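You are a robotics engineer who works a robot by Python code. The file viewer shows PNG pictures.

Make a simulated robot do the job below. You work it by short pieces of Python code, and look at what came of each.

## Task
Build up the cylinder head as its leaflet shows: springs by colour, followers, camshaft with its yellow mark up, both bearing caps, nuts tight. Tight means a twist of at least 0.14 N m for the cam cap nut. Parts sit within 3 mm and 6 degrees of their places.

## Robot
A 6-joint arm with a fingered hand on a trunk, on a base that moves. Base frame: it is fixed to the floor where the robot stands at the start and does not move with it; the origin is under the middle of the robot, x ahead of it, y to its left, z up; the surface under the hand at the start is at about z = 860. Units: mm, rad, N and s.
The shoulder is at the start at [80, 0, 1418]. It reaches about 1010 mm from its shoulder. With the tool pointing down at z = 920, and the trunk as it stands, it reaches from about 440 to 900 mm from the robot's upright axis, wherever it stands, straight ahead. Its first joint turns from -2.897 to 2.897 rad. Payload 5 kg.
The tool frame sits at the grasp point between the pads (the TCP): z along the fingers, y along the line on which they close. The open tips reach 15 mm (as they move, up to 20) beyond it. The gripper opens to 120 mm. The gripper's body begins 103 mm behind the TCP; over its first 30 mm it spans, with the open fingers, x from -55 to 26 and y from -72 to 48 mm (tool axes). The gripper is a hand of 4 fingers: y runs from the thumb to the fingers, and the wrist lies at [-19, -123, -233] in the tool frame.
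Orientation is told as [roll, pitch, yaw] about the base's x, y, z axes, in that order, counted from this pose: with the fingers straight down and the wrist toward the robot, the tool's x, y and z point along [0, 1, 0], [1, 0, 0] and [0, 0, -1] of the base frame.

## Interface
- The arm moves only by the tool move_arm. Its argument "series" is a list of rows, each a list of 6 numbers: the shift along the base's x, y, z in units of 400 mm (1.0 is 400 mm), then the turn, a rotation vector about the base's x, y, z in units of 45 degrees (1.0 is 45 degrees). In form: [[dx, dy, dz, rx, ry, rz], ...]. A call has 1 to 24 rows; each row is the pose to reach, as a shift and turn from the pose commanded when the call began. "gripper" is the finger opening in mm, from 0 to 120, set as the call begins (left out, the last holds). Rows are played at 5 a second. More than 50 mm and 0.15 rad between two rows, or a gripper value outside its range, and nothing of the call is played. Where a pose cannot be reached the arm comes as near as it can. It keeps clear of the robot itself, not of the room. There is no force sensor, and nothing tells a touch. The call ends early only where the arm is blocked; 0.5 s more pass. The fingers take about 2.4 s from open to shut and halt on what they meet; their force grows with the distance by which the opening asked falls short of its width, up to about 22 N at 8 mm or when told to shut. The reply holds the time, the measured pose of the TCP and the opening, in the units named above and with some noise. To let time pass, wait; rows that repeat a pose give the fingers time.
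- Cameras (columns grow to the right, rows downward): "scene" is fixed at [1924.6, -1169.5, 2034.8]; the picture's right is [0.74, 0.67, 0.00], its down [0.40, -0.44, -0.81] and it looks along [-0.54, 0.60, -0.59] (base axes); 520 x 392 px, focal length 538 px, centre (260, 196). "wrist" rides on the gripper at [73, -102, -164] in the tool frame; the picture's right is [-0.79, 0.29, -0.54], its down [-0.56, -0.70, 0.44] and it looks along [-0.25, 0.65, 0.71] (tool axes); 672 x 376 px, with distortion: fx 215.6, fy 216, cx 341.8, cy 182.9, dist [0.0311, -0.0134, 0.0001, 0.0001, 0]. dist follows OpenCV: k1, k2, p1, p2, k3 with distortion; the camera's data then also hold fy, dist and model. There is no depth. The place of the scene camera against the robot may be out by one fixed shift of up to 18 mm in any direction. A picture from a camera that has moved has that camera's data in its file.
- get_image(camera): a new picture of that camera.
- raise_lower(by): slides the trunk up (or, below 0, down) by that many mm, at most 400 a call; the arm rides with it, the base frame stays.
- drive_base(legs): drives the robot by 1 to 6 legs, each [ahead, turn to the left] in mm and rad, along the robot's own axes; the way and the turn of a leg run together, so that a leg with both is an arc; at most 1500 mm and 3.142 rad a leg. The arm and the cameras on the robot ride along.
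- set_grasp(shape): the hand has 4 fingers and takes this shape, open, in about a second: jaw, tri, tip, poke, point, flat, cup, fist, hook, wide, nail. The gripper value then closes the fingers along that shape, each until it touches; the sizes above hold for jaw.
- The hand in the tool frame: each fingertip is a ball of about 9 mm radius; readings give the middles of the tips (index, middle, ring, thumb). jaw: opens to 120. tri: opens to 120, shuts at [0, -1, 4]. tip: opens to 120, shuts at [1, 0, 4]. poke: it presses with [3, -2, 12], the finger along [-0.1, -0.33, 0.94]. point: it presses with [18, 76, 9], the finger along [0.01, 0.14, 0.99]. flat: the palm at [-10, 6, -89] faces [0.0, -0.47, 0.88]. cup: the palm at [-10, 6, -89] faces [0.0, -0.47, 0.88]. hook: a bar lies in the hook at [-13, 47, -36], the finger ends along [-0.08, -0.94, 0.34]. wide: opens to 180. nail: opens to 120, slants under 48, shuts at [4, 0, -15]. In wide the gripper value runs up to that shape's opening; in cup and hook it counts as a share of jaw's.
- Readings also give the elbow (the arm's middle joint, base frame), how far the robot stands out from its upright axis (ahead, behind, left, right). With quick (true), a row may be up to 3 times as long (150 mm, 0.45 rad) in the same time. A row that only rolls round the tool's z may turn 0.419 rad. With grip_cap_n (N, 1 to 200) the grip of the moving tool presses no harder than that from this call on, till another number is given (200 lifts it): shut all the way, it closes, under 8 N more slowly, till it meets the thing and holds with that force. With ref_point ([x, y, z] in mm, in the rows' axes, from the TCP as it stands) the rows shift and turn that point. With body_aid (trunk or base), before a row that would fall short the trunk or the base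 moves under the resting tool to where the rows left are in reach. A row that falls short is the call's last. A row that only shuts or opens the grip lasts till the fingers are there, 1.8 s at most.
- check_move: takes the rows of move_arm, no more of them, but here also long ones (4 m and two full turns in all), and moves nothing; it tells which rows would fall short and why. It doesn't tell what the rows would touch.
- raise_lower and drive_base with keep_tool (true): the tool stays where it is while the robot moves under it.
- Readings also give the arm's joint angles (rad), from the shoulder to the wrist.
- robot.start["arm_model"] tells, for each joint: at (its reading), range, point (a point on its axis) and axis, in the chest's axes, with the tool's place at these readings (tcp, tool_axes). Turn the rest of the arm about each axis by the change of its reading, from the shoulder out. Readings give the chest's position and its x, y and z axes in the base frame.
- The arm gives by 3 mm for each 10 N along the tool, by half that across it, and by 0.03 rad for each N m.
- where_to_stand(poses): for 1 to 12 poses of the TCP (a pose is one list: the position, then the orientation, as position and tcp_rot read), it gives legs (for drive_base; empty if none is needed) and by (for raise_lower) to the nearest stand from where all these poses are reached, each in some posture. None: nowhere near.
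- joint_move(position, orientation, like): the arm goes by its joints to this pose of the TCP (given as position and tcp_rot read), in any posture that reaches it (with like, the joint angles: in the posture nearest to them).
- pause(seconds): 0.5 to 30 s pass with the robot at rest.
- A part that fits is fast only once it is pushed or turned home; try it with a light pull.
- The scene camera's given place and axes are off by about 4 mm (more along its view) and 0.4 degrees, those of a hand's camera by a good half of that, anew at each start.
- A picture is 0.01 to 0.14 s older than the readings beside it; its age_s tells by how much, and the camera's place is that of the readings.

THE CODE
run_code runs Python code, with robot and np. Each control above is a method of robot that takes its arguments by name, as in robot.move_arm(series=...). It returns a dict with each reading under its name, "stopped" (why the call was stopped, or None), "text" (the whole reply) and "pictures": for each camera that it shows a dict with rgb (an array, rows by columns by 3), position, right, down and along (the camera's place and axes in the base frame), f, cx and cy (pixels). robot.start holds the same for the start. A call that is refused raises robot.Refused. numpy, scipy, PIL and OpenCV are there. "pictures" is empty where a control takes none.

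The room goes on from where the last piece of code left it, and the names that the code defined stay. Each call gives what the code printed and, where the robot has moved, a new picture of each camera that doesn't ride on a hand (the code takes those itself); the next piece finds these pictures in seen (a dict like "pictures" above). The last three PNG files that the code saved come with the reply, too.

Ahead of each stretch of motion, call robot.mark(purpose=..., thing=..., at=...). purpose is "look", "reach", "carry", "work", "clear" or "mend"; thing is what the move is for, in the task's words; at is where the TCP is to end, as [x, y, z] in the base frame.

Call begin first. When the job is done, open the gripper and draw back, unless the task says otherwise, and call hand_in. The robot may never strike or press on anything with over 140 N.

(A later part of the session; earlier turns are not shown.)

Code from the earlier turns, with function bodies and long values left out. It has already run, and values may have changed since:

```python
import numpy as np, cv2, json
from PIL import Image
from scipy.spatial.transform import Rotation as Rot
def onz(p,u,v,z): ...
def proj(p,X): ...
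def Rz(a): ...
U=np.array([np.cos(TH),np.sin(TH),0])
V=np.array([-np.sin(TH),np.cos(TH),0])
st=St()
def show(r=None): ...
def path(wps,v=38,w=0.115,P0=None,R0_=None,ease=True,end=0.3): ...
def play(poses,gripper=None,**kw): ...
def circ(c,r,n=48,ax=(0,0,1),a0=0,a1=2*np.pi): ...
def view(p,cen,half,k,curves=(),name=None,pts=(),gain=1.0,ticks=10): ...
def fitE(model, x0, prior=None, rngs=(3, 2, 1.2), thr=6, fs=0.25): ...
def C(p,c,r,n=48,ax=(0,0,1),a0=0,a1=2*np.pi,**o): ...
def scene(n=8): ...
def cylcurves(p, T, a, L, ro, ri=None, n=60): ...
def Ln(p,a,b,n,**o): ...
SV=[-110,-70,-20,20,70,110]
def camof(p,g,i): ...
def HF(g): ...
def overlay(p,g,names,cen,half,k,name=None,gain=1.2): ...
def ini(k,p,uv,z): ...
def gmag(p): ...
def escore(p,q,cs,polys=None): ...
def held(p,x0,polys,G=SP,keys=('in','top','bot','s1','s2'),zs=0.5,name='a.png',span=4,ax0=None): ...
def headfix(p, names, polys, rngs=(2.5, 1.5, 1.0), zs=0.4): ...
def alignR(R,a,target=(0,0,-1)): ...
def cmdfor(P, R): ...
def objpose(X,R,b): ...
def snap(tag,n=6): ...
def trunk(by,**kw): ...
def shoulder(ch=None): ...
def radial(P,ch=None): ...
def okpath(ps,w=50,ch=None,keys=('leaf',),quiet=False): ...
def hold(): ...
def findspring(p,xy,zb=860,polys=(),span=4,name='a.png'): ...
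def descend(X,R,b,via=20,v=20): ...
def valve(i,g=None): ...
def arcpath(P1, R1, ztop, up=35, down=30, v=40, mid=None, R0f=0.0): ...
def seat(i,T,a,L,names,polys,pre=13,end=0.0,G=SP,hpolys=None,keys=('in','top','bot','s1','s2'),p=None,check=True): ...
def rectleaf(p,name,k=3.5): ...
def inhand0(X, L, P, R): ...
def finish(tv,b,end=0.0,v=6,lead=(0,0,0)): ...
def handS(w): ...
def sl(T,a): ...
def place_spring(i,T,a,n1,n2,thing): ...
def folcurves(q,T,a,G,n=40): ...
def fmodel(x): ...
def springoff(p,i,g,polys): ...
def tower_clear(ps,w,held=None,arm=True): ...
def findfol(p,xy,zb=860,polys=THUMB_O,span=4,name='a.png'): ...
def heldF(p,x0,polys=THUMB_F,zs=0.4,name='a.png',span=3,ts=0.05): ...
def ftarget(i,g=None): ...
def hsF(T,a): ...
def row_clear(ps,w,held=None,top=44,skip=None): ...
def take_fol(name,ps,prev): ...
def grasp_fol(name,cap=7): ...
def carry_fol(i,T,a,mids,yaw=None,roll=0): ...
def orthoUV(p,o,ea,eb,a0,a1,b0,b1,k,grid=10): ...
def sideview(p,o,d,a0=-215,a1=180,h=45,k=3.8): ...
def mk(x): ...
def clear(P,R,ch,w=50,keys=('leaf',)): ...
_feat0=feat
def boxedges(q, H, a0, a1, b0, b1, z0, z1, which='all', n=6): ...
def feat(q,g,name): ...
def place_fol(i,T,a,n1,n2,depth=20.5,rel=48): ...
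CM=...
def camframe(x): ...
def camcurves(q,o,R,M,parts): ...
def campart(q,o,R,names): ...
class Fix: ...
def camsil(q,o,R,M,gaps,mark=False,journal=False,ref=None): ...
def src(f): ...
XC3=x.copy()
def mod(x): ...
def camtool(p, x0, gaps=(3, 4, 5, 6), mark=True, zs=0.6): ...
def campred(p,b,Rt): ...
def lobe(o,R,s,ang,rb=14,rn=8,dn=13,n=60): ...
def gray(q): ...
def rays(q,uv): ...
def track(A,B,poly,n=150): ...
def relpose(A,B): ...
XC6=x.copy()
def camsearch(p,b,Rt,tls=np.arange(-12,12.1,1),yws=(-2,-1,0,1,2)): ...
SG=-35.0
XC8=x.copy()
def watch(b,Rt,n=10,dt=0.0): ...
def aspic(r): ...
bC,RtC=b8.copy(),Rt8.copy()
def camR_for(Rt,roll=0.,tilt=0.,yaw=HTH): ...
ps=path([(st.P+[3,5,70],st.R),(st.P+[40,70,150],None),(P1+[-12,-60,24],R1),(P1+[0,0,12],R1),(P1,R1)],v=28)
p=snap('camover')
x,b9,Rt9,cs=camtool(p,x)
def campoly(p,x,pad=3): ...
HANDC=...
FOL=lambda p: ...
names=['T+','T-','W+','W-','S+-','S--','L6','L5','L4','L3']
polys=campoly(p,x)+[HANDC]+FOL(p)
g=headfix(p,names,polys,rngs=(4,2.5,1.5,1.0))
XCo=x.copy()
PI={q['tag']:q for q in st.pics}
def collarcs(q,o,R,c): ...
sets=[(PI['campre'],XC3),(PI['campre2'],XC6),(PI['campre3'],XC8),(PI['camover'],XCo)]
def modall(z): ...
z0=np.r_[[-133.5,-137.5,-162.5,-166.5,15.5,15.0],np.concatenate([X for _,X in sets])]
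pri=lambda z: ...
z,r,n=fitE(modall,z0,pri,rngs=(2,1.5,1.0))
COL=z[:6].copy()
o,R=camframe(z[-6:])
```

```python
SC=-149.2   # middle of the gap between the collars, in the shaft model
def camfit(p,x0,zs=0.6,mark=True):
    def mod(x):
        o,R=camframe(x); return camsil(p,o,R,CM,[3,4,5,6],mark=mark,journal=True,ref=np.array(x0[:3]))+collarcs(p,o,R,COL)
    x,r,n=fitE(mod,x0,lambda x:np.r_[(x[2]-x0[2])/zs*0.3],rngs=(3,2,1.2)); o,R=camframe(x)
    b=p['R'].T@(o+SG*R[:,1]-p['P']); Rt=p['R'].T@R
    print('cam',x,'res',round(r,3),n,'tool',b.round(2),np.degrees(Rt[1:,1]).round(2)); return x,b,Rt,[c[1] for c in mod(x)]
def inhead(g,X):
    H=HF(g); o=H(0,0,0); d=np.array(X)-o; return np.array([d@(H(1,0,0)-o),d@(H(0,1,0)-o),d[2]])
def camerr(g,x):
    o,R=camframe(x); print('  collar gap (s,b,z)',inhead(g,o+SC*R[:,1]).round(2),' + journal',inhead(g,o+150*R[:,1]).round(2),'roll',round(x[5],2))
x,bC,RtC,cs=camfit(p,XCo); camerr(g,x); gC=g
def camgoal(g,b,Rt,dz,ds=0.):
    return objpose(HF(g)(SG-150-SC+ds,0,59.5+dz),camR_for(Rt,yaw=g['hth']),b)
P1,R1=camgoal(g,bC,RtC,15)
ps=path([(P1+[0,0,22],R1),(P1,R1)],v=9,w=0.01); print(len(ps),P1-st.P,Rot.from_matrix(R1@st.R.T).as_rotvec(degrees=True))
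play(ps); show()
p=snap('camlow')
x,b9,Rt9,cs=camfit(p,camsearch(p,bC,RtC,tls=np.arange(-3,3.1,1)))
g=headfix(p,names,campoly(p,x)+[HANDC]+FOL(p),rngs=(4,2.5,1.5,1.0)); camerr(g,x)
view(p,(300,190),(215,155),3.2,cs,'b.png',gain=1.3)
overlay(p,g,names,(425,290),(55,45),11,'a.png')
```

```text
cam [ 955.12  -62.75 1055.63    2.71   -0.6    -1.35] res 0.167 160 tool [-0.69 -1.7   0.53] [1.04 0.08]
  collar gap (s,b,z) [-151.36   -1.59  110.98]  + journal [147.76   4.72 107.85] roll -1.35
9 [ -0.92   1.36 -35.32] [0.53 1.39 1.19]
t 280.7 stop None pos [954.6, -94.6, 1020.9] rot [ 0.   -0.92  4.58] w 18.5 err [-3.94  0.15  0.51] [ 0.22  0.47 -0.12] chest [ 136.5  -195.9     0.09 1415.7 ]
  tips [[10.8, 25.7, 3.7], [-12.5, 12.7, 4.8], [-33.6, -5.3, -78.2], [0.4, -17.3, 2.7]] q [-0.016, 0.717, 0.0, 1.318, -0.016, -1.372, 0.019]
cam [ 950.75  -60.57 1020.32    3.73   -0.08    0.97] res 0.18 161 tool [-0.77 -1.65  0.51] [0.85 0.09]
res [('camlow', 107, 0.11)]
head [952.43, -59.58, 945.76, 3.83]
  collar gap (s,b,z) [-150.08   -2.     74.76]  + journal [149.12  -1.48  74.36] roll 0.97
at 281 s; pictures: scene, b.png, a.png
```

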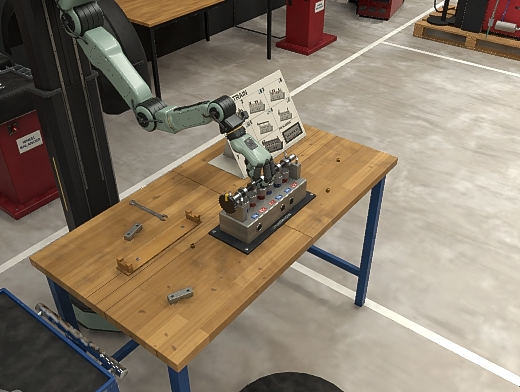

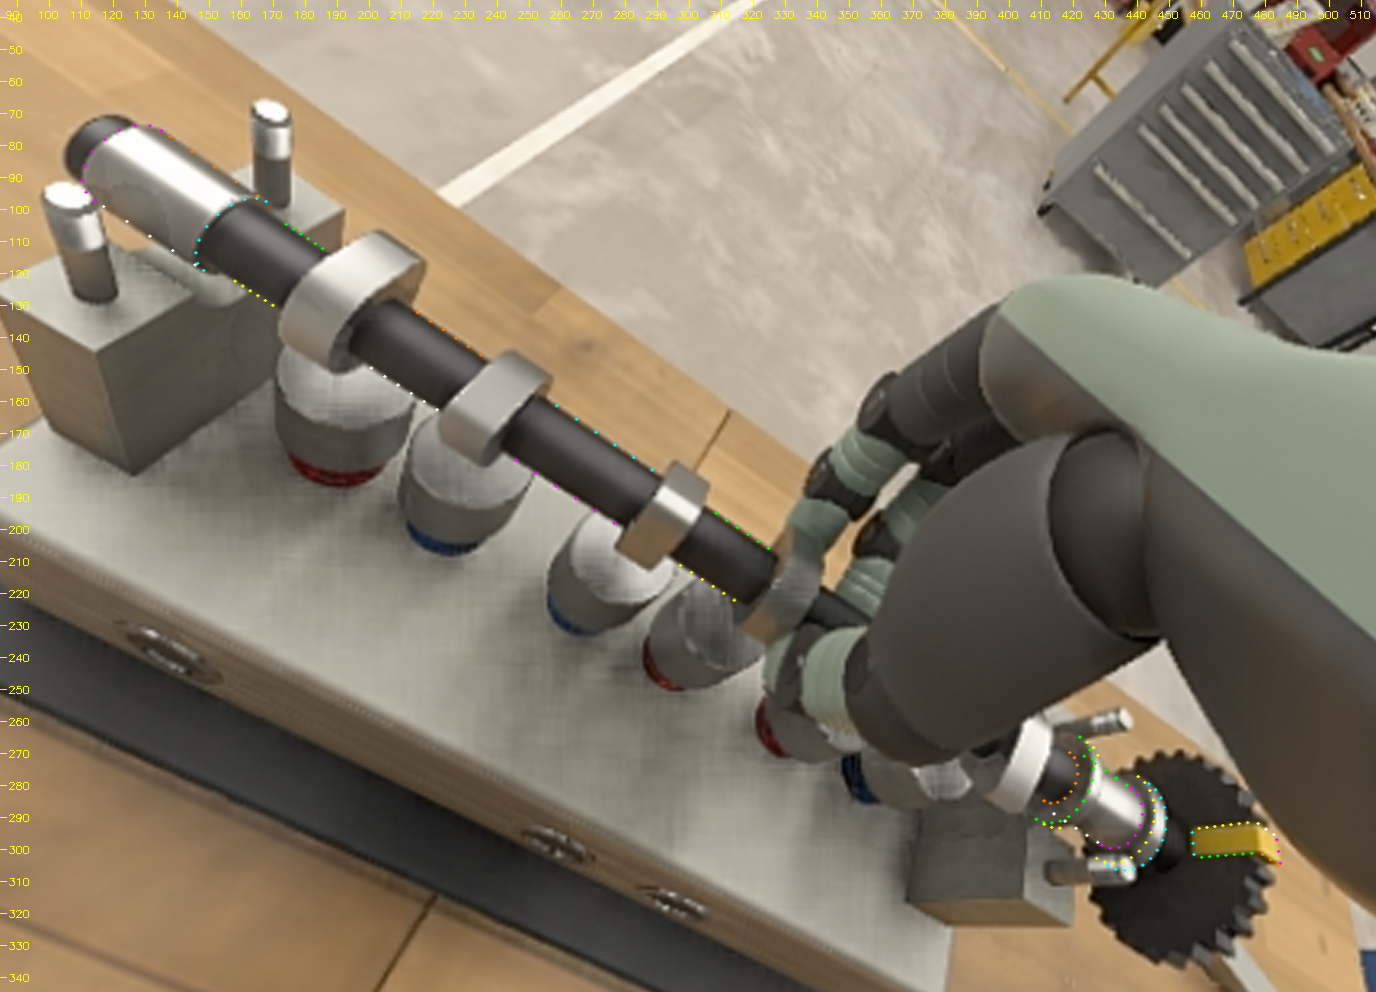

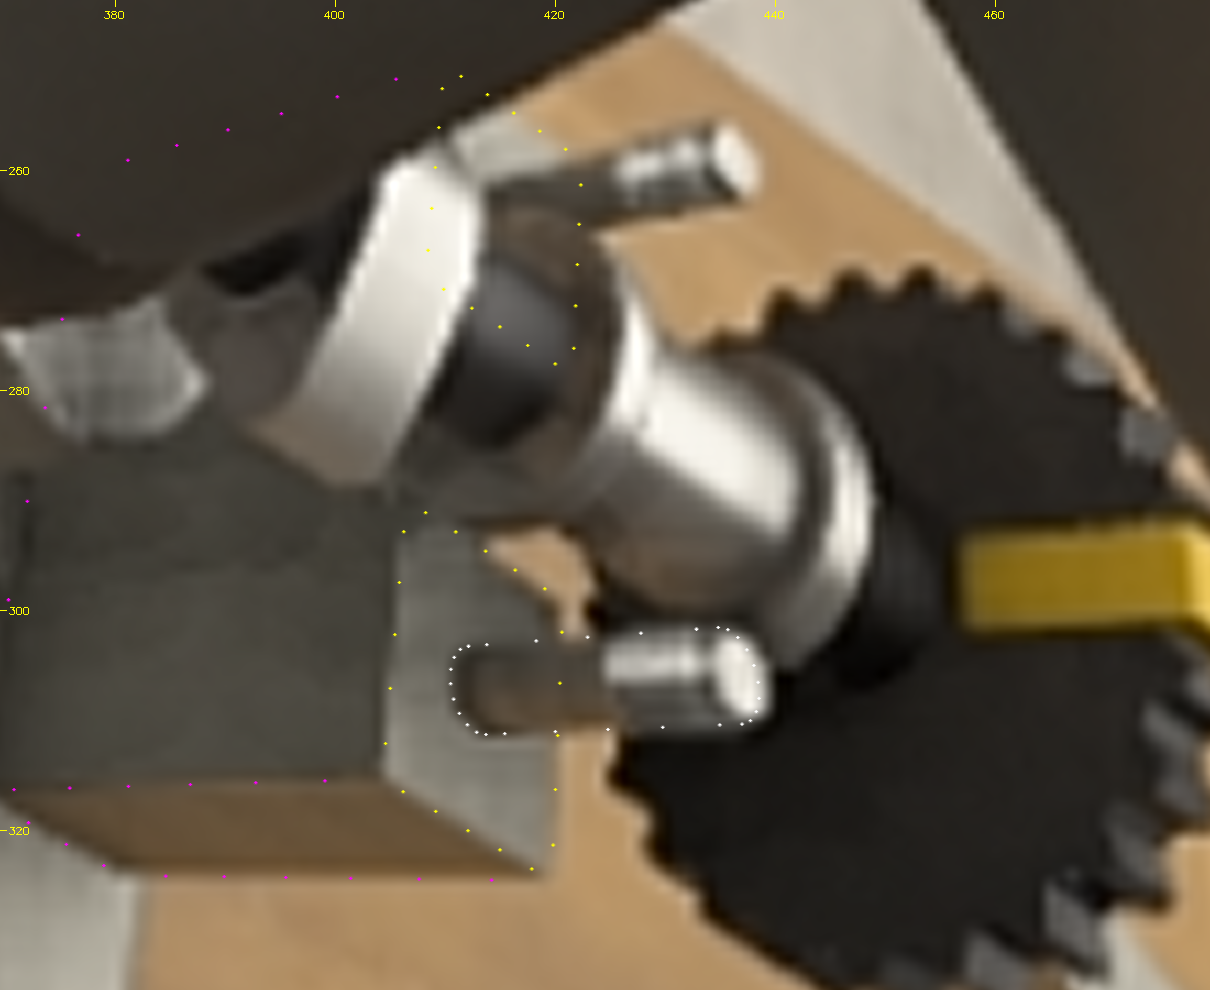

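```python
bC,RtC=b9,Rt9; gC=g
P1,R1=camgoal(g,bC,RtC,5)
ps=[(P1+[0,0,9],R1),(P1+[0,0,6.5],R1),(P1+[0,0,3],R1),(P1,R1)]; print(P1-st.P,Rot.from_matrix(R1@st.R.T).as_rotvec(degrees=True))
play(ps); show()
p=snap('camlow2')
x,b9,Rt9,cs=camfit(p,camsearch(p,bC,RtC,tls=np.arange(-3,3.1,1)))
g=headfix(p,names,campoly(p,x)+[HANDC]+FOL(p),rngs=(4,2.5,1.5,1.0)); camerr(g,x)
view(p,(300,190),(215,155),3.2,cs,'b.png',gain=1.3)
overlay(p,g,names,(425,290),(55,45),11,'a.png')
```

```text
[  1.78   0.2  -10.08] [ 0.14 -0.97  0.1 ]
t 281.8 stop None pos [957.0, -95.2, 1011.3] rot [ 0.11 -2.06  4.64] w 18.5 err [-3.32 -0.65  0.99] [ 0.29  0.31 -0.16] chest [ 136.4  -195.9     0.09 1415.7 ]
  tips [[10.8, 25.7, 3.7], [-12.5, 12.7, 4.8], [-33.6, -5.3, -78.2], [0.4, -17.3, 2.7]] q [-0.016, 0.702, 0.0, 1.314, -0.014, -1.333, 0.023]
cam [ 953.15  -61.07 1010.68    3.81   -0.02   -0.35] res 0.194 156 tool [-0.67 -1.6   0.55] [0.83 0.17]
res [('camlow2', 100, 0.19)]
head [953.26, -61.53, 945.6, 3.91]
  collar gap (s,b,z) [-148.73   -0.34   65.13]  + journal [150.47   0.18  65.02] roll -0.35
at 282 s; pictures: scene, b.png, a.png
```

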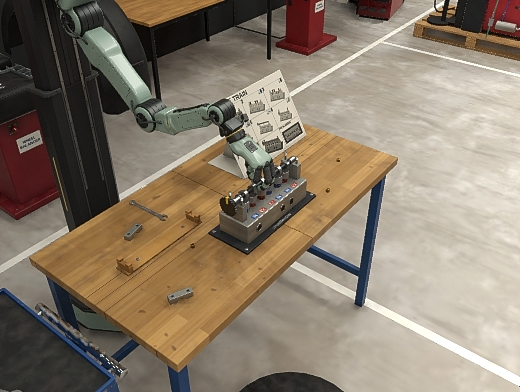

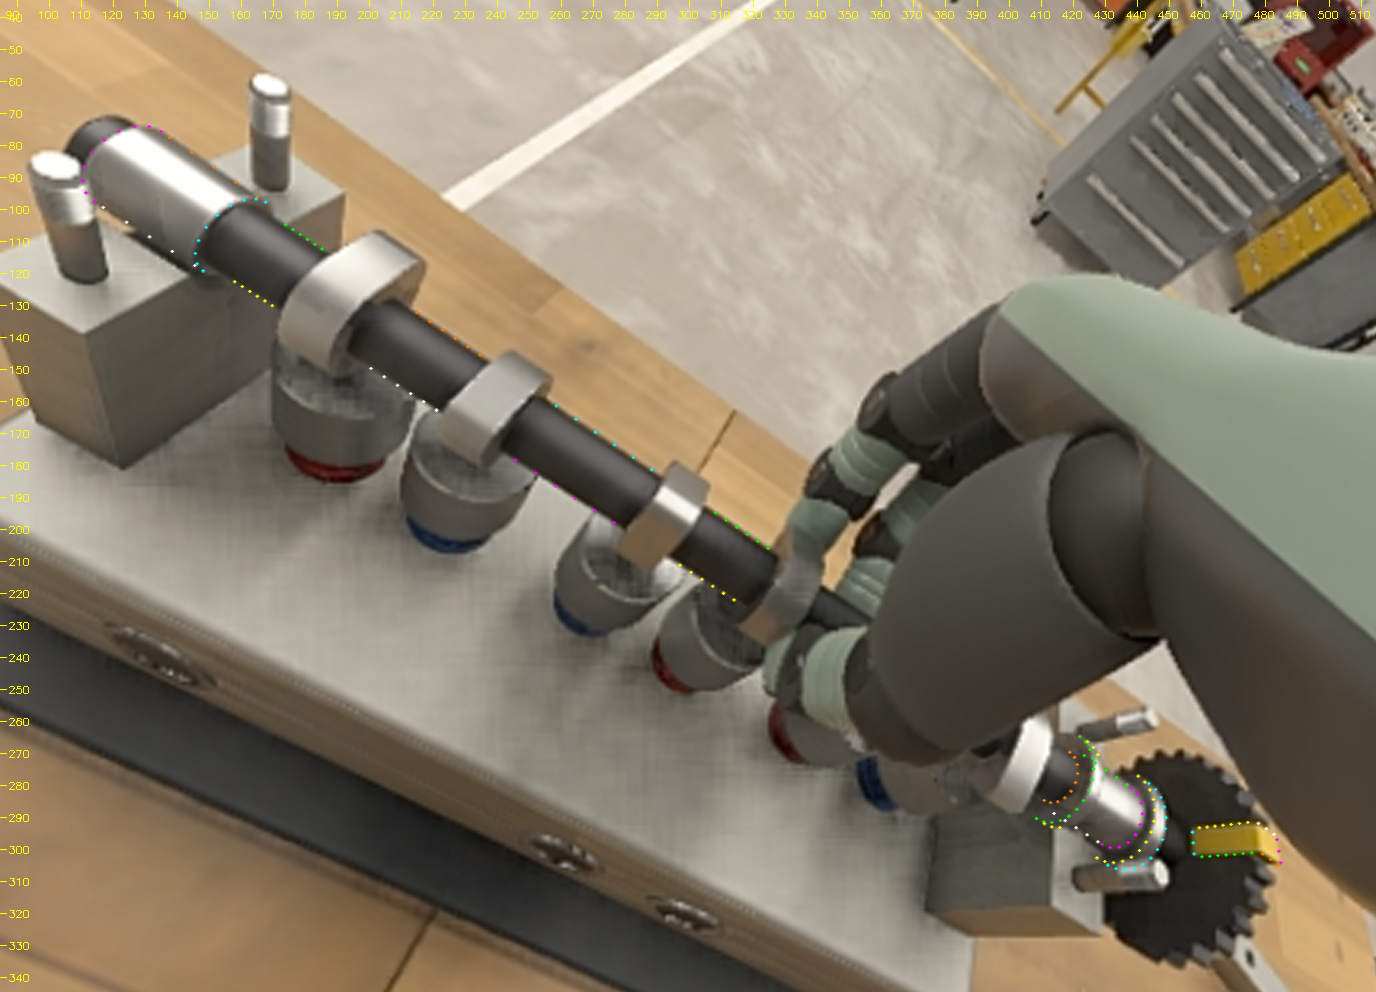

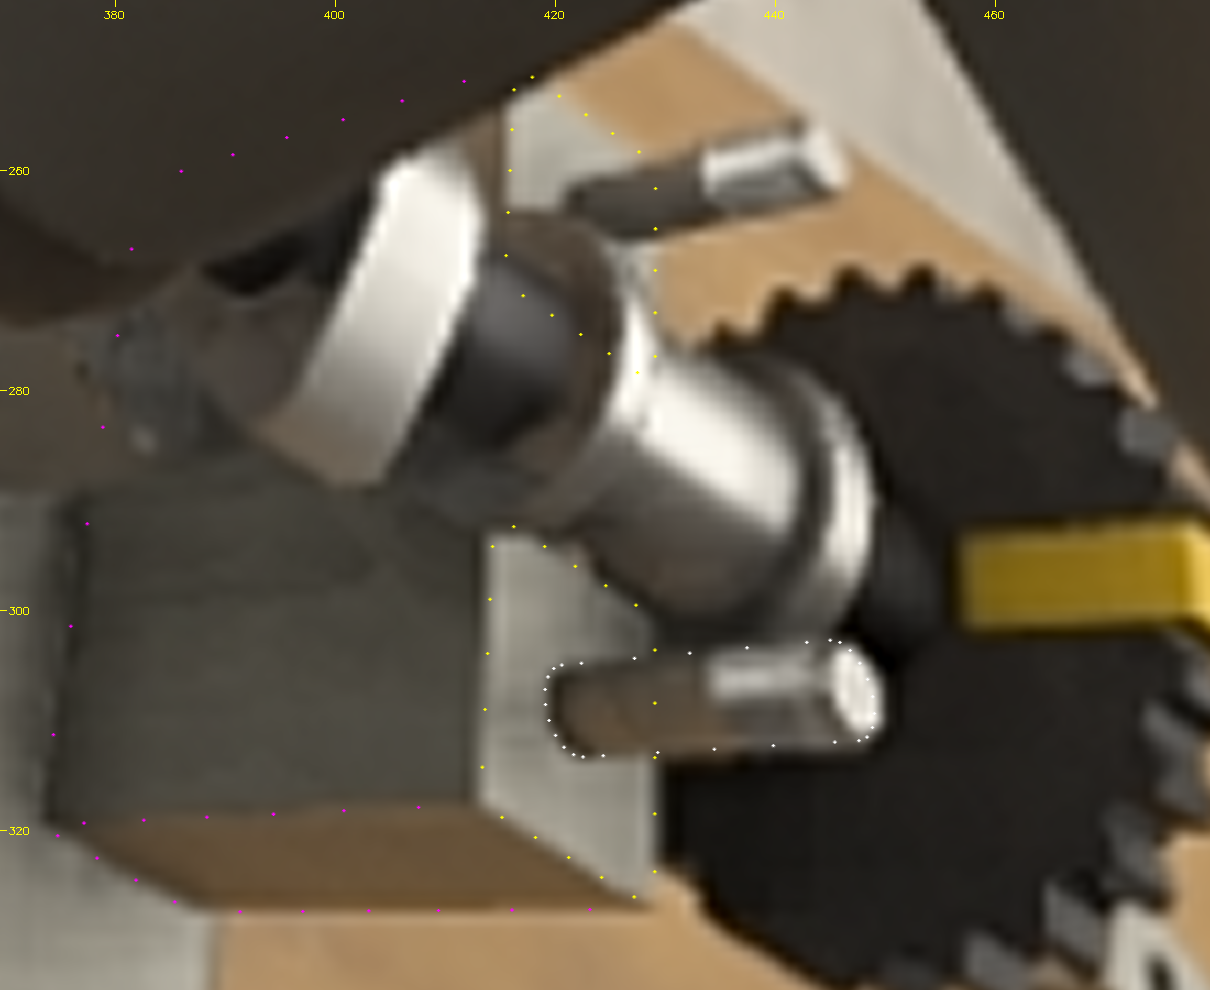

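```python
bC,RtC=b9,Rt9; gC=g
d=-0.6*V+0.1*U
ps=[(st.P+d+[0,0,-2.5],st.R),(st.P+d+[0,0,-5],st.R),(st.P+d+[0,0,-7.3],st.R)]
play(ps); show()
p=snap('camseat')
x,b9,Rt9,cs=camfit(p,camsearch(p,bC,RtC,tls=np.arange(-3,3.1,1)))
g=headfix(p,names,campoly(p,x)+[HANDC]+FOL(p),rngs=(4,2.5,1.5,1.0)); camerr(g,x)
view(p,(300,190),(215,155),3.2,cs,'b.png',gain=1.3)
overlay(p,g,names,(425,290),(55,45),11,'a.png')
```

```text
t 282.6 stop None pos [958.2, -94.5, 1005.0] rot [-0.06 -2.12  4.47] w 17.9 err [-2.26  0.64  1.99] [ 0.12  0.24 -0.34] chest [ 135.9  -196.      0.09 1415.8 ]
  tips [[12.1, 25.1, 4.1], [-11.4, 13.5, 4.9], [-33.6, -5.3, -78.2], [0.4, -17.3, 2.7]] q [-0.016, 0.696, 0.0, 1.306, -0.016, -1.319, 0.024]
cam [ 954.17  -59.33 1004.22    3.75   -0.23   -0.43] res 0.191 159 tool [ 0.38 -1.74  0.58] [0.71 0.2 ]
res [('camseat', 91, 0.21)]
head [954.41, -60.73, 944.92, 3.91]
  collar gap (s,b,z) [-147.79   -0.58   59.9 ]  + journal [151.41   0.3   58.69] roll -0.43
at 283 s; pictures: scene, b.png, a.png
```

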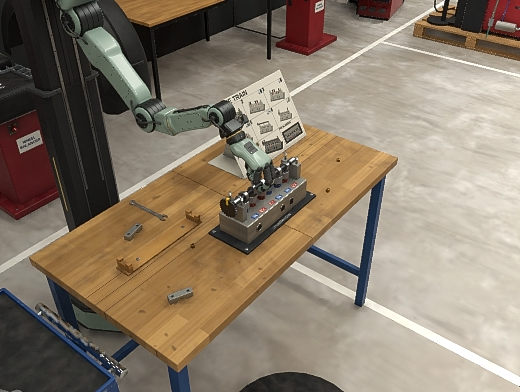

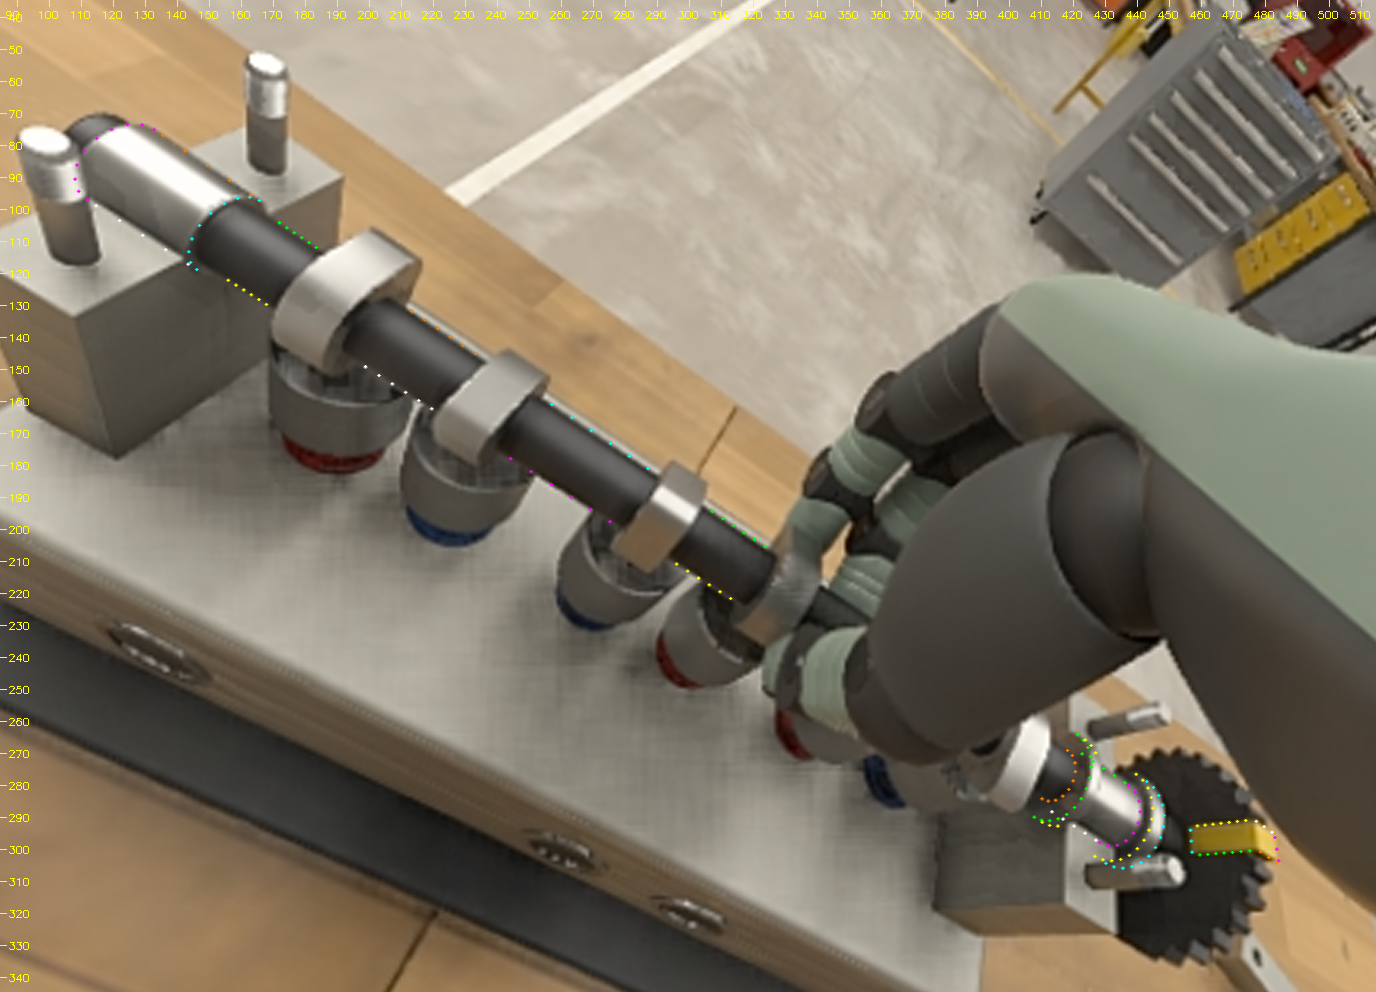

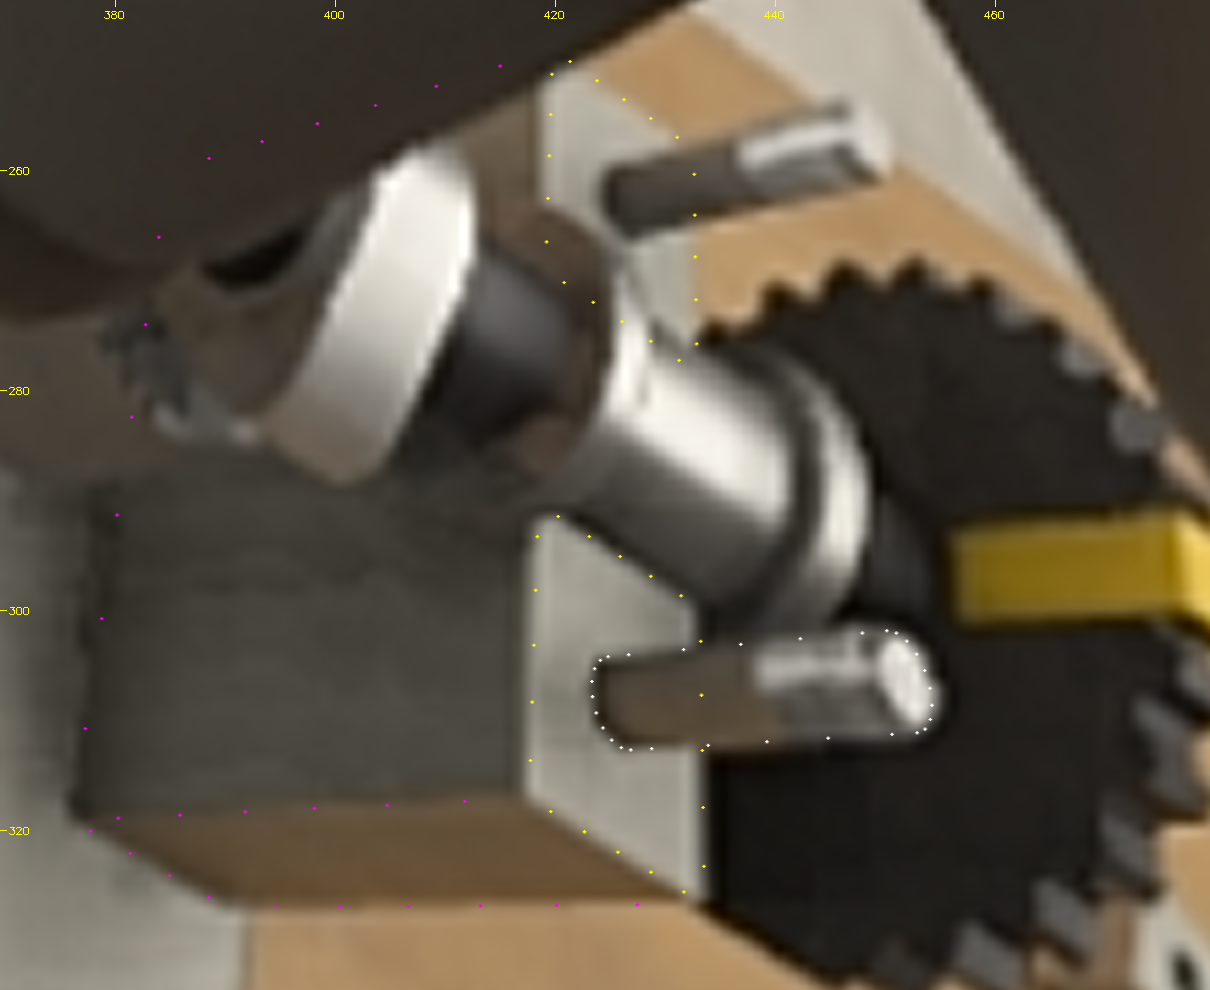

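```python
PI={q['tag']:q for q in st.pics}
c1=np.array([698,-431,872.]); c2=np.array([1028,-509,872.])
for nm,c in (('C1',c1),('C2',c2)):
    L=[]
    for q in st.pics:
        uv=proj(q,c)[0]; d=c-q['position']
        if d@q['along']>50 and 20<uv[0]<650 and 15<uv[1]<365: L.append((q['tag'],uv.round().tolist(),round(np.linalg.norm(d))))
    print(nm,[l for l in L if l[2]<520])
s=scene()
a=view(s,c1,(20,16),16,[],None,gain=1.3); b=view(s,c2,(20,16),16,[],None,gain=1.3)
Image.fromarray(np.hstack([a,b])).save('a.png')
view(PI['camhover'],c1,(62,32),11,[],'b.png',gain=1.4)
```

```text
C1 [('v1low', [248.0, 56.0], 509), ('v1down', [250.0, 52.0], 503), ('v1rel', [250.0, 52.0], 503), ('B2hover', [438.0, 260.0], 414), ('B2held', [411.0, 266.0], 449), ('R2held', [73.0, 58.0], 338), ('v2down', [225.0, 48.0], 519), ('v2rel', [225.0, 48.0], 519), ('F5hover', [376.0, 111.0], 457), ('F5at', [388.0, 99.0], 440), ('F5held', [388.0, 99.0], 440), ('f1low', [249.0, 64.0], 516), ('f1down', [253.0, 54.0], 503), ('f1rel', [253.0, 54.0], 503), ('f2down', [230.0, 41.0], 518), ('f2rel', [230.0, 41.0], 518), ('N', [367.0, 339.0], 478), ('F3hover', [451.0, 291.0], 385), ('F3held', [476.0, 293.0], 362), ('camhover', [231.0, 341.0], 255), ('campre', [239.0, 357.0], 208), ('camheld', [239.0, 357.0], 208), ('camheld2', [241.0, 356.0], 208), ('camlift', [240.0, 355.0], 214), ('camlift2', [237.0, 352.0], 228), ('camback', [243.0, 356.0], 210), ('campre2', [263.0, 357.0], 224), ('camheld3', [263.0, 360.0], 223), ('camlift3', [261.0, 354.0], 239), ('camback2', [263.0, 358.0], 225), ('camback3', [264.0, 357.0], 220), ('campre3', [253.0, 357.0], 216), ('camheld4', [252.0, 357.0], 215), ('camlift4', [249.0, 353.0], 229), ('camlift5', [250.0, 353.0], 229)]
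C2 [('B2hover', [234.0, 160.0], 273), ('B2held', [227.0, 183.0], 323), ('v4hover', [142.0, 124.0], 511), ('v4low', [318.0, 176.0], 495), ('v4down', [557.0, 254.0], 485), ('v4rel', [557.0, 254.0], 485), ('v2down', [32.0, 105.0], 408), ('v2rel', [35.0, 106.0], 407), ('F5hover', [151.0, 104.0], 279), ('F5at', [147.0, 75.0], 252), ('F5held', [147.0, 76.0], 252), ('F6hover', [251.0, 88.0], 325), ('F6held', [257.0, 64.0], 304), ('f3low', [27.0, 107.0], 474), ('f3down', [143.0, 128.0], 461), ('f3rel', [141.0, 128.0], 462), ('f4hover', [120.0, 123.0], 513), ('f4low', [152.0, 131.0], 507), ('f4down', [378.0, 194.0], 494), ('f4rel', [376.0, 193.0], 494), ('camhover', [386.0, 162.0], 425), ('campre', [406.0, 150.0], 396), ('camheld', [406.0, 150.0], 396), ('camheld2', [407.0, 150.0], 397), ('camlift', [404.0, 152.0], 400), ('camlift2', [398.0, 155.0], 407), ('camback', [406.0, 150.0], 398), ('campre2', [421.0, 151.0], 399), ('camheld3', [423.0, 151.0], 397), ('camlift3', [416.0, 156.0], 407), ('camback2', [421.0, 152.0], 399), ('camback3', [427.0, 154.0], 399), ('campre3', [416.0, 150.0], 396), ('camheld4', [416.0, 150.0], 396), ('camlift4', [410.0, 154.0], 403), ('camlift5', [410.0, 154.0], 403)]
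at 283 s; pictures: a.png, b.png
```

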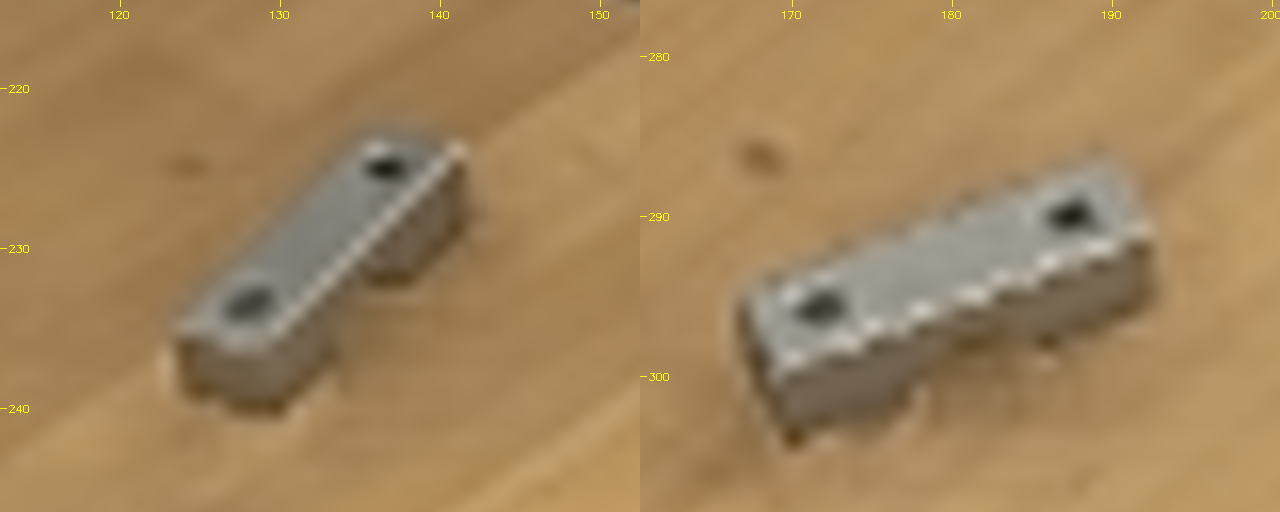

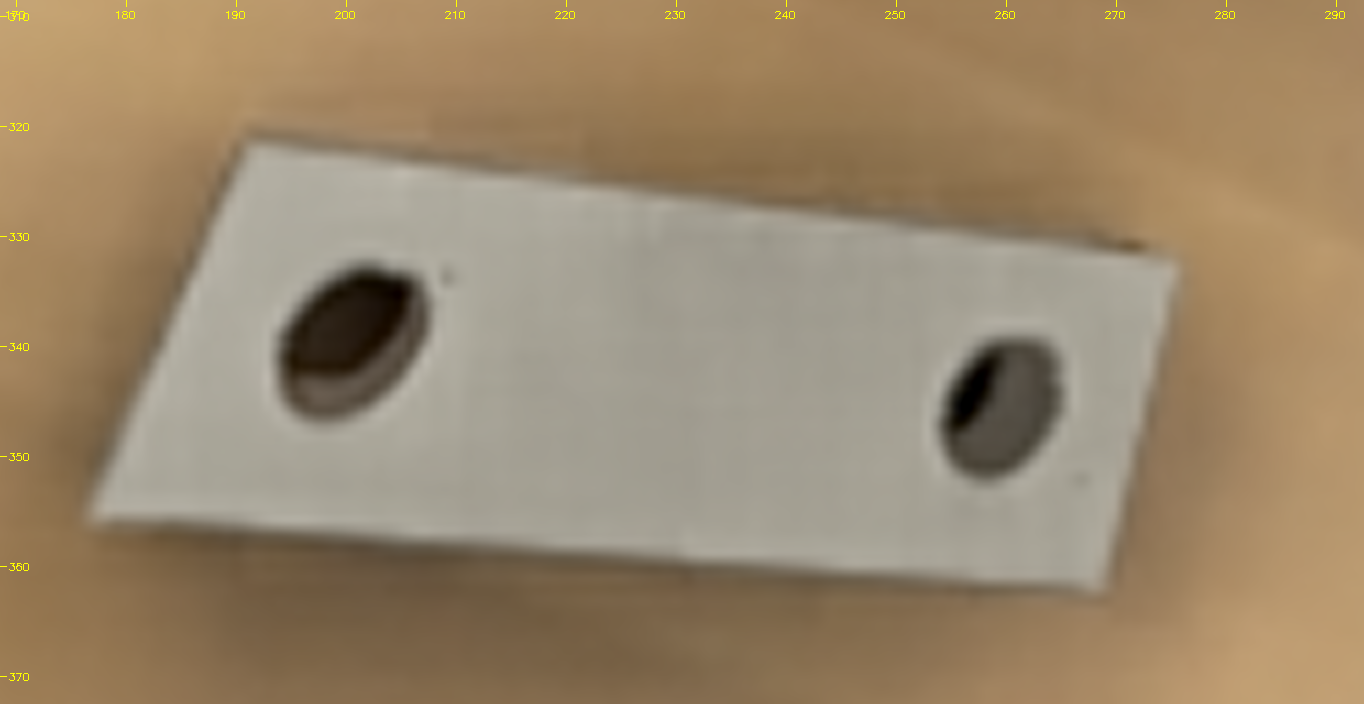

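```python
def capframe(x):   # x: top centre xyz, yaw of the long axis, [tilt about across, tilt about long]
    R=Rz(np.radians(x[3]))
    if len(x)>4: R=R@Rot.from_euler('yx',np.radians([x[4],x[5]])).as_matrix()
    return np.array(x[:3],float),R
def capcs(q,o,R,D,sides=True,holes=True,n=10):
    L,W,Hh,rh=D; Pn=lambda a,b,z:o+R@[a,b,z]; out=[]; c=R.T@(np.array(q['position'])-o)
    cor=[(L/2,W/2),(-L/2,W/2),(-L/2,-W/2),(L/2,-W/2)]
    for i in range(4): out.append(Ln(q,Pn(*cor[i],0),Pn(*cor[(i+1)%4],0),2*n if i%2==0 else n))
    if holes:
        for sg in (-1,1): out.append(C(q,Pn(24*sg,0,0),rh,20,ax=R[:,2]))
    if sides:
        vis={}
        for sg in (-1,1):
            vis['a',sg]=c[0]*sg>L/2+8; vis['b',sg]=c[1]*sg>W/2+8
            if vis['a',sg]: out.append(Ln(q,Pn(sg*L/2,-W/2,-Hh),Pn(sg*L/2,W/2,-Hh),n))
            if vis['b',sg]:
                for s2 in (-1,1): out.append(Ln(q,Pn(s2*13,sg*W/2,-Hh),Pn(s2*L/2,sg*W/2,-Hh),n))
        for a in (-1,1):
            for b in (-1,1):
                if vis['a',a] or vis['b',b]: out.append(Ln(q,Pn(a*L/2,b*W/2,0),Pn(a*L/2,b*W/2,-Hh),5))
    return out
q=PI['camhover']
h1=onz(q,200.5,339.5,878);h2=onz(q,259.5,345.5,878); print(h1,h2,np.linalg.norm(h1-h2))
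x0=np.r_[(h1+h2)/2,np.degrees(np.arctan2(*(h2-h1)[[1,0]])),72,22,4.5]
z,r,n=fitE(lambda z:capcs(q,*capframe(z[:4]),(z[4],z[5],18,z[6]),sides=False),x0,None,rngs=(4,3,2,1.2)); print(z,r,n)
C1=z[:4].copy(); DC=[z[4],z[5],z[2]-860,z[6]]
ims=[view(q,C1[:3],(62,32),5.5,[c[1] for c in capcs(q,*capframe(C1),DC)],None,gain=1.4)]
for t in ['R2held','F3hover','F3held']:
    ims.append(view(PI[t],C1[:3],(31,16),11,[c[1] for c in capcs(PI[t],*capframe(C1),DC)],None,gain=1.4))
Image.fromarray(np.vstack([np.hstack(ims[:2]),np.hstack(ims[2:])])).save('a.png')
ims=[view(PI[t],c2,(42,30),8,[],None,gain=1.4) for t in ['B2hover','F5hover','F5at','F6held']]
Image.fromarray(np.vstack([np.hstack(ims[:2]),np.hstack(ims[2:])])).save('b.png')
```

```text
[ 690.69 -408.09  878.  ] [ 704.65 -454.4   878.  ] 48.3744735873142
[ 697.77 -430.9   880.11  -73.15   71.45   21.49    4.62] 0.09979931446815297 100
at 283 s; pictures: a.png, b.png
```

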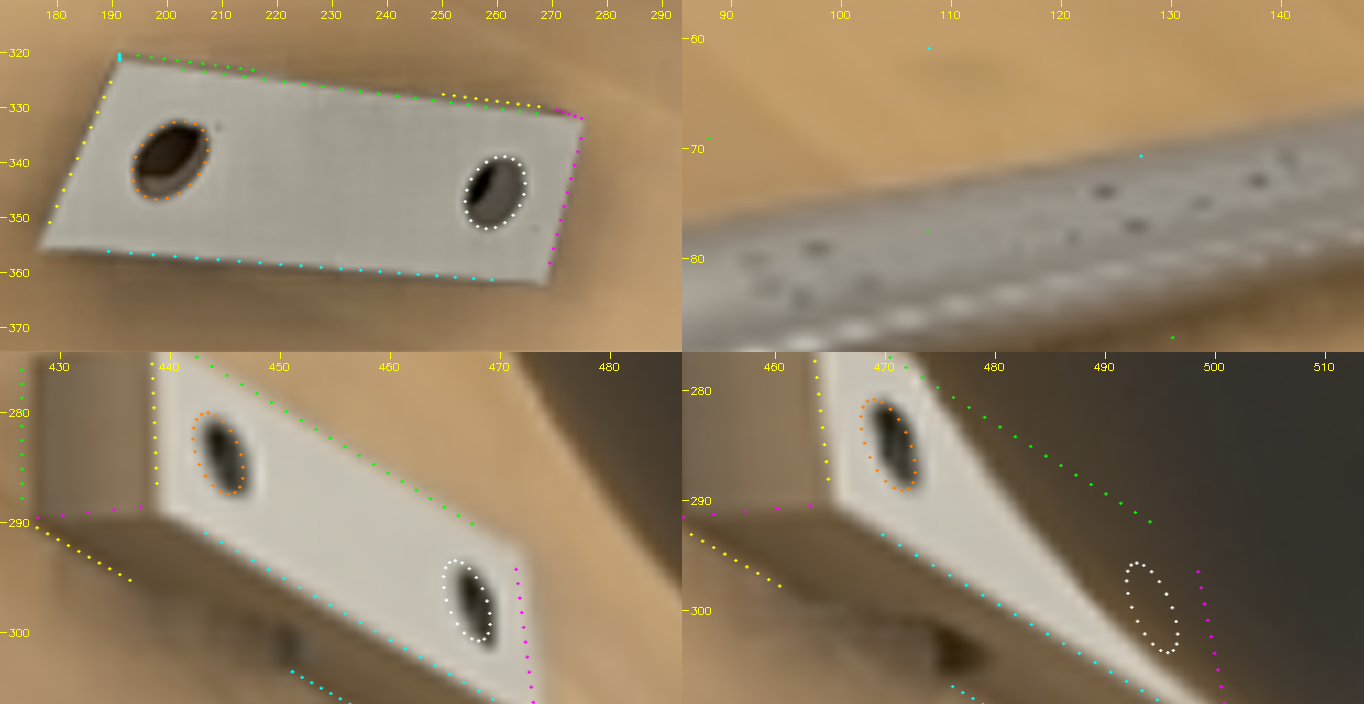

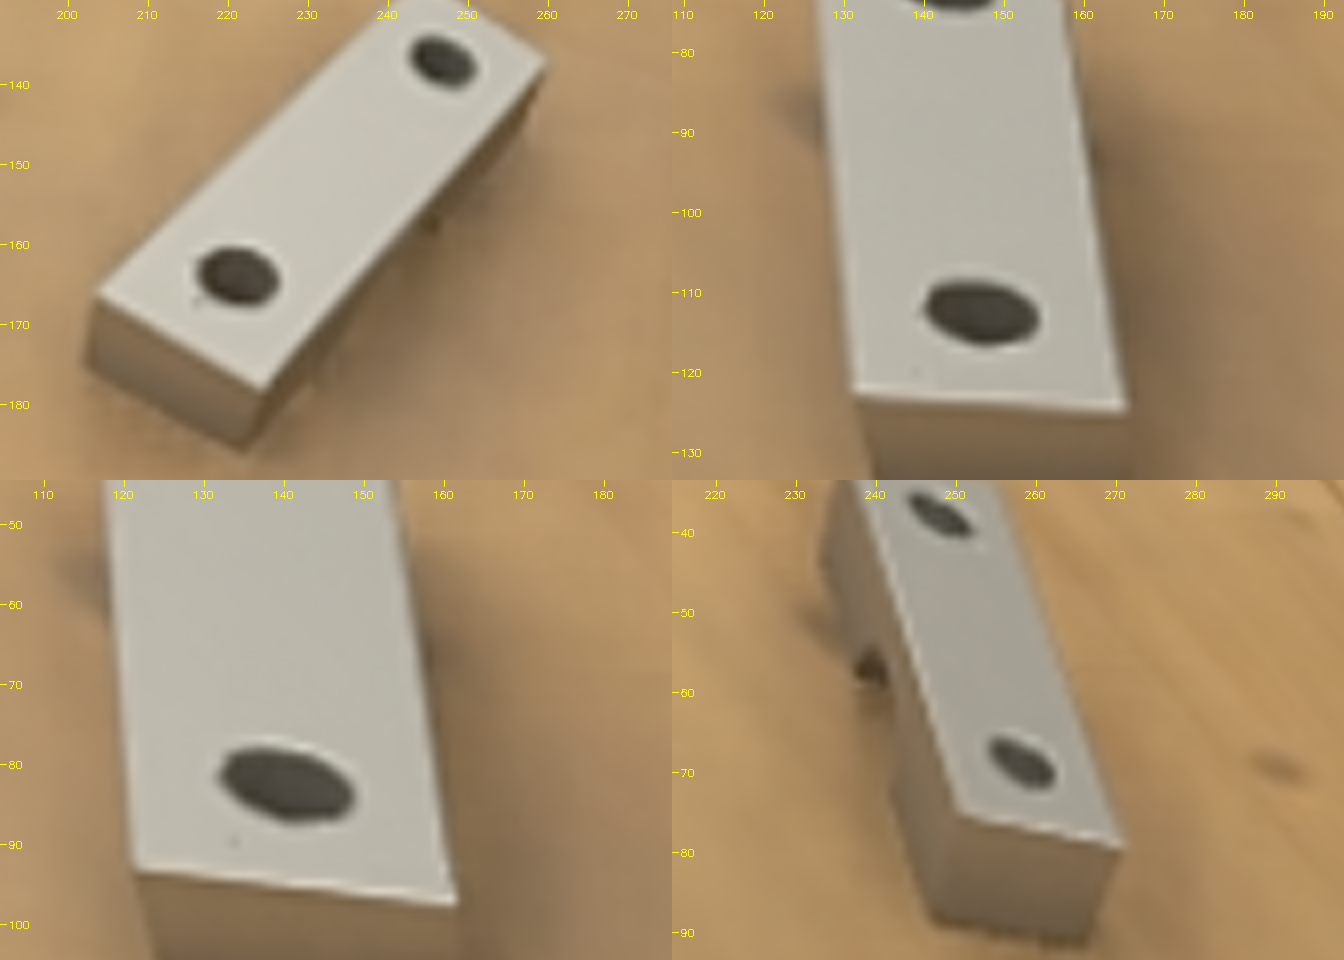

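```python
q=PI['B2hover']; h1=onz(q,221.5,164,878);h2=onz(q,247,137,878); print(h1,h2,np.linalg.norm(h1-h2))
x2=np.r_[(h1+h2)/2,np.degrees(np.arctan2(*(h2-h1)[[1,0]]))]
sets=[(PI['camhover'],np.r_[C1[:2],878.5,C1[3]]),(PI['F3hover'],np.r_[C1[:2],878.5,C1[3]])]+[(PI[t],x2) for t in ['B2hover','F5hover','F5at','F6held']]
X0=[]
for q,x0 in sets:
    best=None
    for dx in np.arange(-4,4.1,1):
        for dy in np.arange(-4,4.1,1):
            xx=x0+[dx,dy,0,0]; sc=escore(q,q,[(c[1],c[2]) for c in capcs(q,*capframe(xx),(72,22,18,4.6),n=4)]).mean()
            if best is None or sc>best[0]: best=(sc,xx)
    X0.append(best[1])
def modall(z):
    out=[]
    for i,(q,_) in enumerate(sets): out+=capcs(q,*capframe(z[4+4*i:8+4*i]),z[:4])
    return out
z0=np.r_[72,22,18,4.6,np.concatenate(X0)]
z,r,n=fitE(modall,z0,lambda z:np.array([(z[6+4*i]-z[2]-860)*0.3 for i in range(len(sets))]),rngs=(2,1.5,1.0)); print(z[:4],r,n); print(z[4:].reshape(-1,4))
DC=z[:4].copy(); C1=z[4:8].copy(); C2=z[4:].reshape(-1,4)[2:].mean(0)
ims=[view(q,z[4+4*i:7+4*i]-[0,0,6],(55,48),4.2,[c[1] for c in capcs(q,*capframe(z[4+4*i:8+4*i]),DC)],None,gain=1.4) for i,(q,_) in enumerate(sets)]
Image.fromarray(np.vstack([np.hstack(ims[:3]),np.hstack(ims[3:])])).save('a.png')
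```

```text
[1038.74 -496.    878.  ] [1022.08 -541.74  878.  ] 48.675158630829145
Traceback (most recent call last):
  File "code125", line 17, in <module>
    z,r,n=fitE(modall,z0,lambda z:np.array([(z[6+4*i]-z[2]-860)*0.3 for i in range(len(sets))]),rngs=(2,1.5,1.0)); print(z[:4],r,n); print(z[4:].reshape(-1,4))
          ~~~~^^^^^^^^^^^^^^^^^^^^^^^^^^^^^^^^^^^^^^^^^^^^^^^^^^^^^^^^^^^^^^^^^^^^^^^^^^^^^^^^^^^^^^^^^^^^^^^^^^^
  File "code16", line 33, in fitE
    o=least_squares(f,x,loss='cauchy',f_scale=fs*max(1,rng/1.5),diff_step=None,x_scale=1.0); x=o.x
  File "code16", line 30, in f
    r=[((proj(p,X)-e)*n).sum(1)[w>thr] for (p,X,_,_),(e,n,w) in zip(model(x),E)]
         ~~~~~~~~~^~
ValueError: operands could not be broadcast together with shapes (5,2) (10,2)
at 283 s; pictures: none, as the robot has not moved
```

```python
def capcs(q,o,R,D,sides=True,holes=True,n=10,ref=None):
    L,W,Hh,rh=D; Pn=lambda a,b,z:o+R@[a,b,z]; out=[]; o_,R_=(o,R) if ref is None else capframe(ref); c=R_.T@(np.array(q['position'])-o_)
    cor=[(L/2,W/2),(-L/2,W/2),(-L/2,-W/2),(L/2,-W/2)]
    for i in range(4): out.append(Ln(q,Pn(*cor[i],0),Pn(*cor[(i+1)%4],0),2*n if i%2==0 else n))
    if holes:
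        for sg in (-1,1): out.append(C(q,Pn(24*sg,0,0),rh,20,ax=R[:,2]))
    if sides:
        vis={}; lim=0.15*abs(c[2])
        for sg in (-1,1):
            vis['a',sg]=c[0]*sg>36+lim; vis['b',sg]=c[1]*sg>11+lim
            if vis['a',sg]: out.append(Ln(q,Pn(sg*L/2,-W/2,-Hh),Pn(sg*L/2,W/2,-Hh),n))
            if vis['b',sg]:
                for s2 in (-1,1): out.append(Ln(q,Pn(s2*13,sg*W/2,-Hh),Pn(s2*L/2,sg*W/2,-Hh),n))
        for a in (-1,1):
            for b in (-1,1):
                if vis['a',a] or vis['b',b]: out.append(Ln(q,Pn(a*L/2,b*W/2,0),Pn(a*L/2,b*W/2,-Hh),5))
    return out
def modall(z):
    out=[]
    for i,(q,_) in enumerate(sets): out+=capcs(q,*capframe(z[4+4*i:8+4*i]),z[:4],ref=X0[i])
    return out
z,r,n=fitE(modall,z0,lambda z:np.array([(z[6+4*i]-z[2]-860)*0.3 for i in range(len(sets))]),rngs=(2,1.5,1.0)); print(z[:4],r,n); print(z[4:].reshape(-1,4))
DC=z[:4].copy(); C1=z[4:8].copy(); C2=z[4:].reshape(-1,4)[2:].mean(0)
ims=[view(q,z[4+4*i:7+4*i]-[0,0,6],(55,48),4.2,[c[1] for c in capcs(q,*capframe(z[4+4*i:8+4*i]),DC)],None,gain=1.4) for i,(q,_) in enumerate(sets)]
Image.fromarray(np.vstack([np.hstack(ims[:3]),np.hstack(ims[3:])])).save('a.png')
```

```text
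[71.82 21.52 19.82  4.49] 0.1049569732314723 763
[[ 697.74 -431.04  879.41  -73.15]
 [ 696.42 -430.72  881.65  -73.22]
 [1030.41 -516.82  880.12 -110.28]
 [1028.67 -517.41  879.23 -110.24]
 [1029.43 -516.58  880.25 -110.38]
 [1030.58 -516.42  879.57 -110.19]]
at 283 s; pictures: a.png
```

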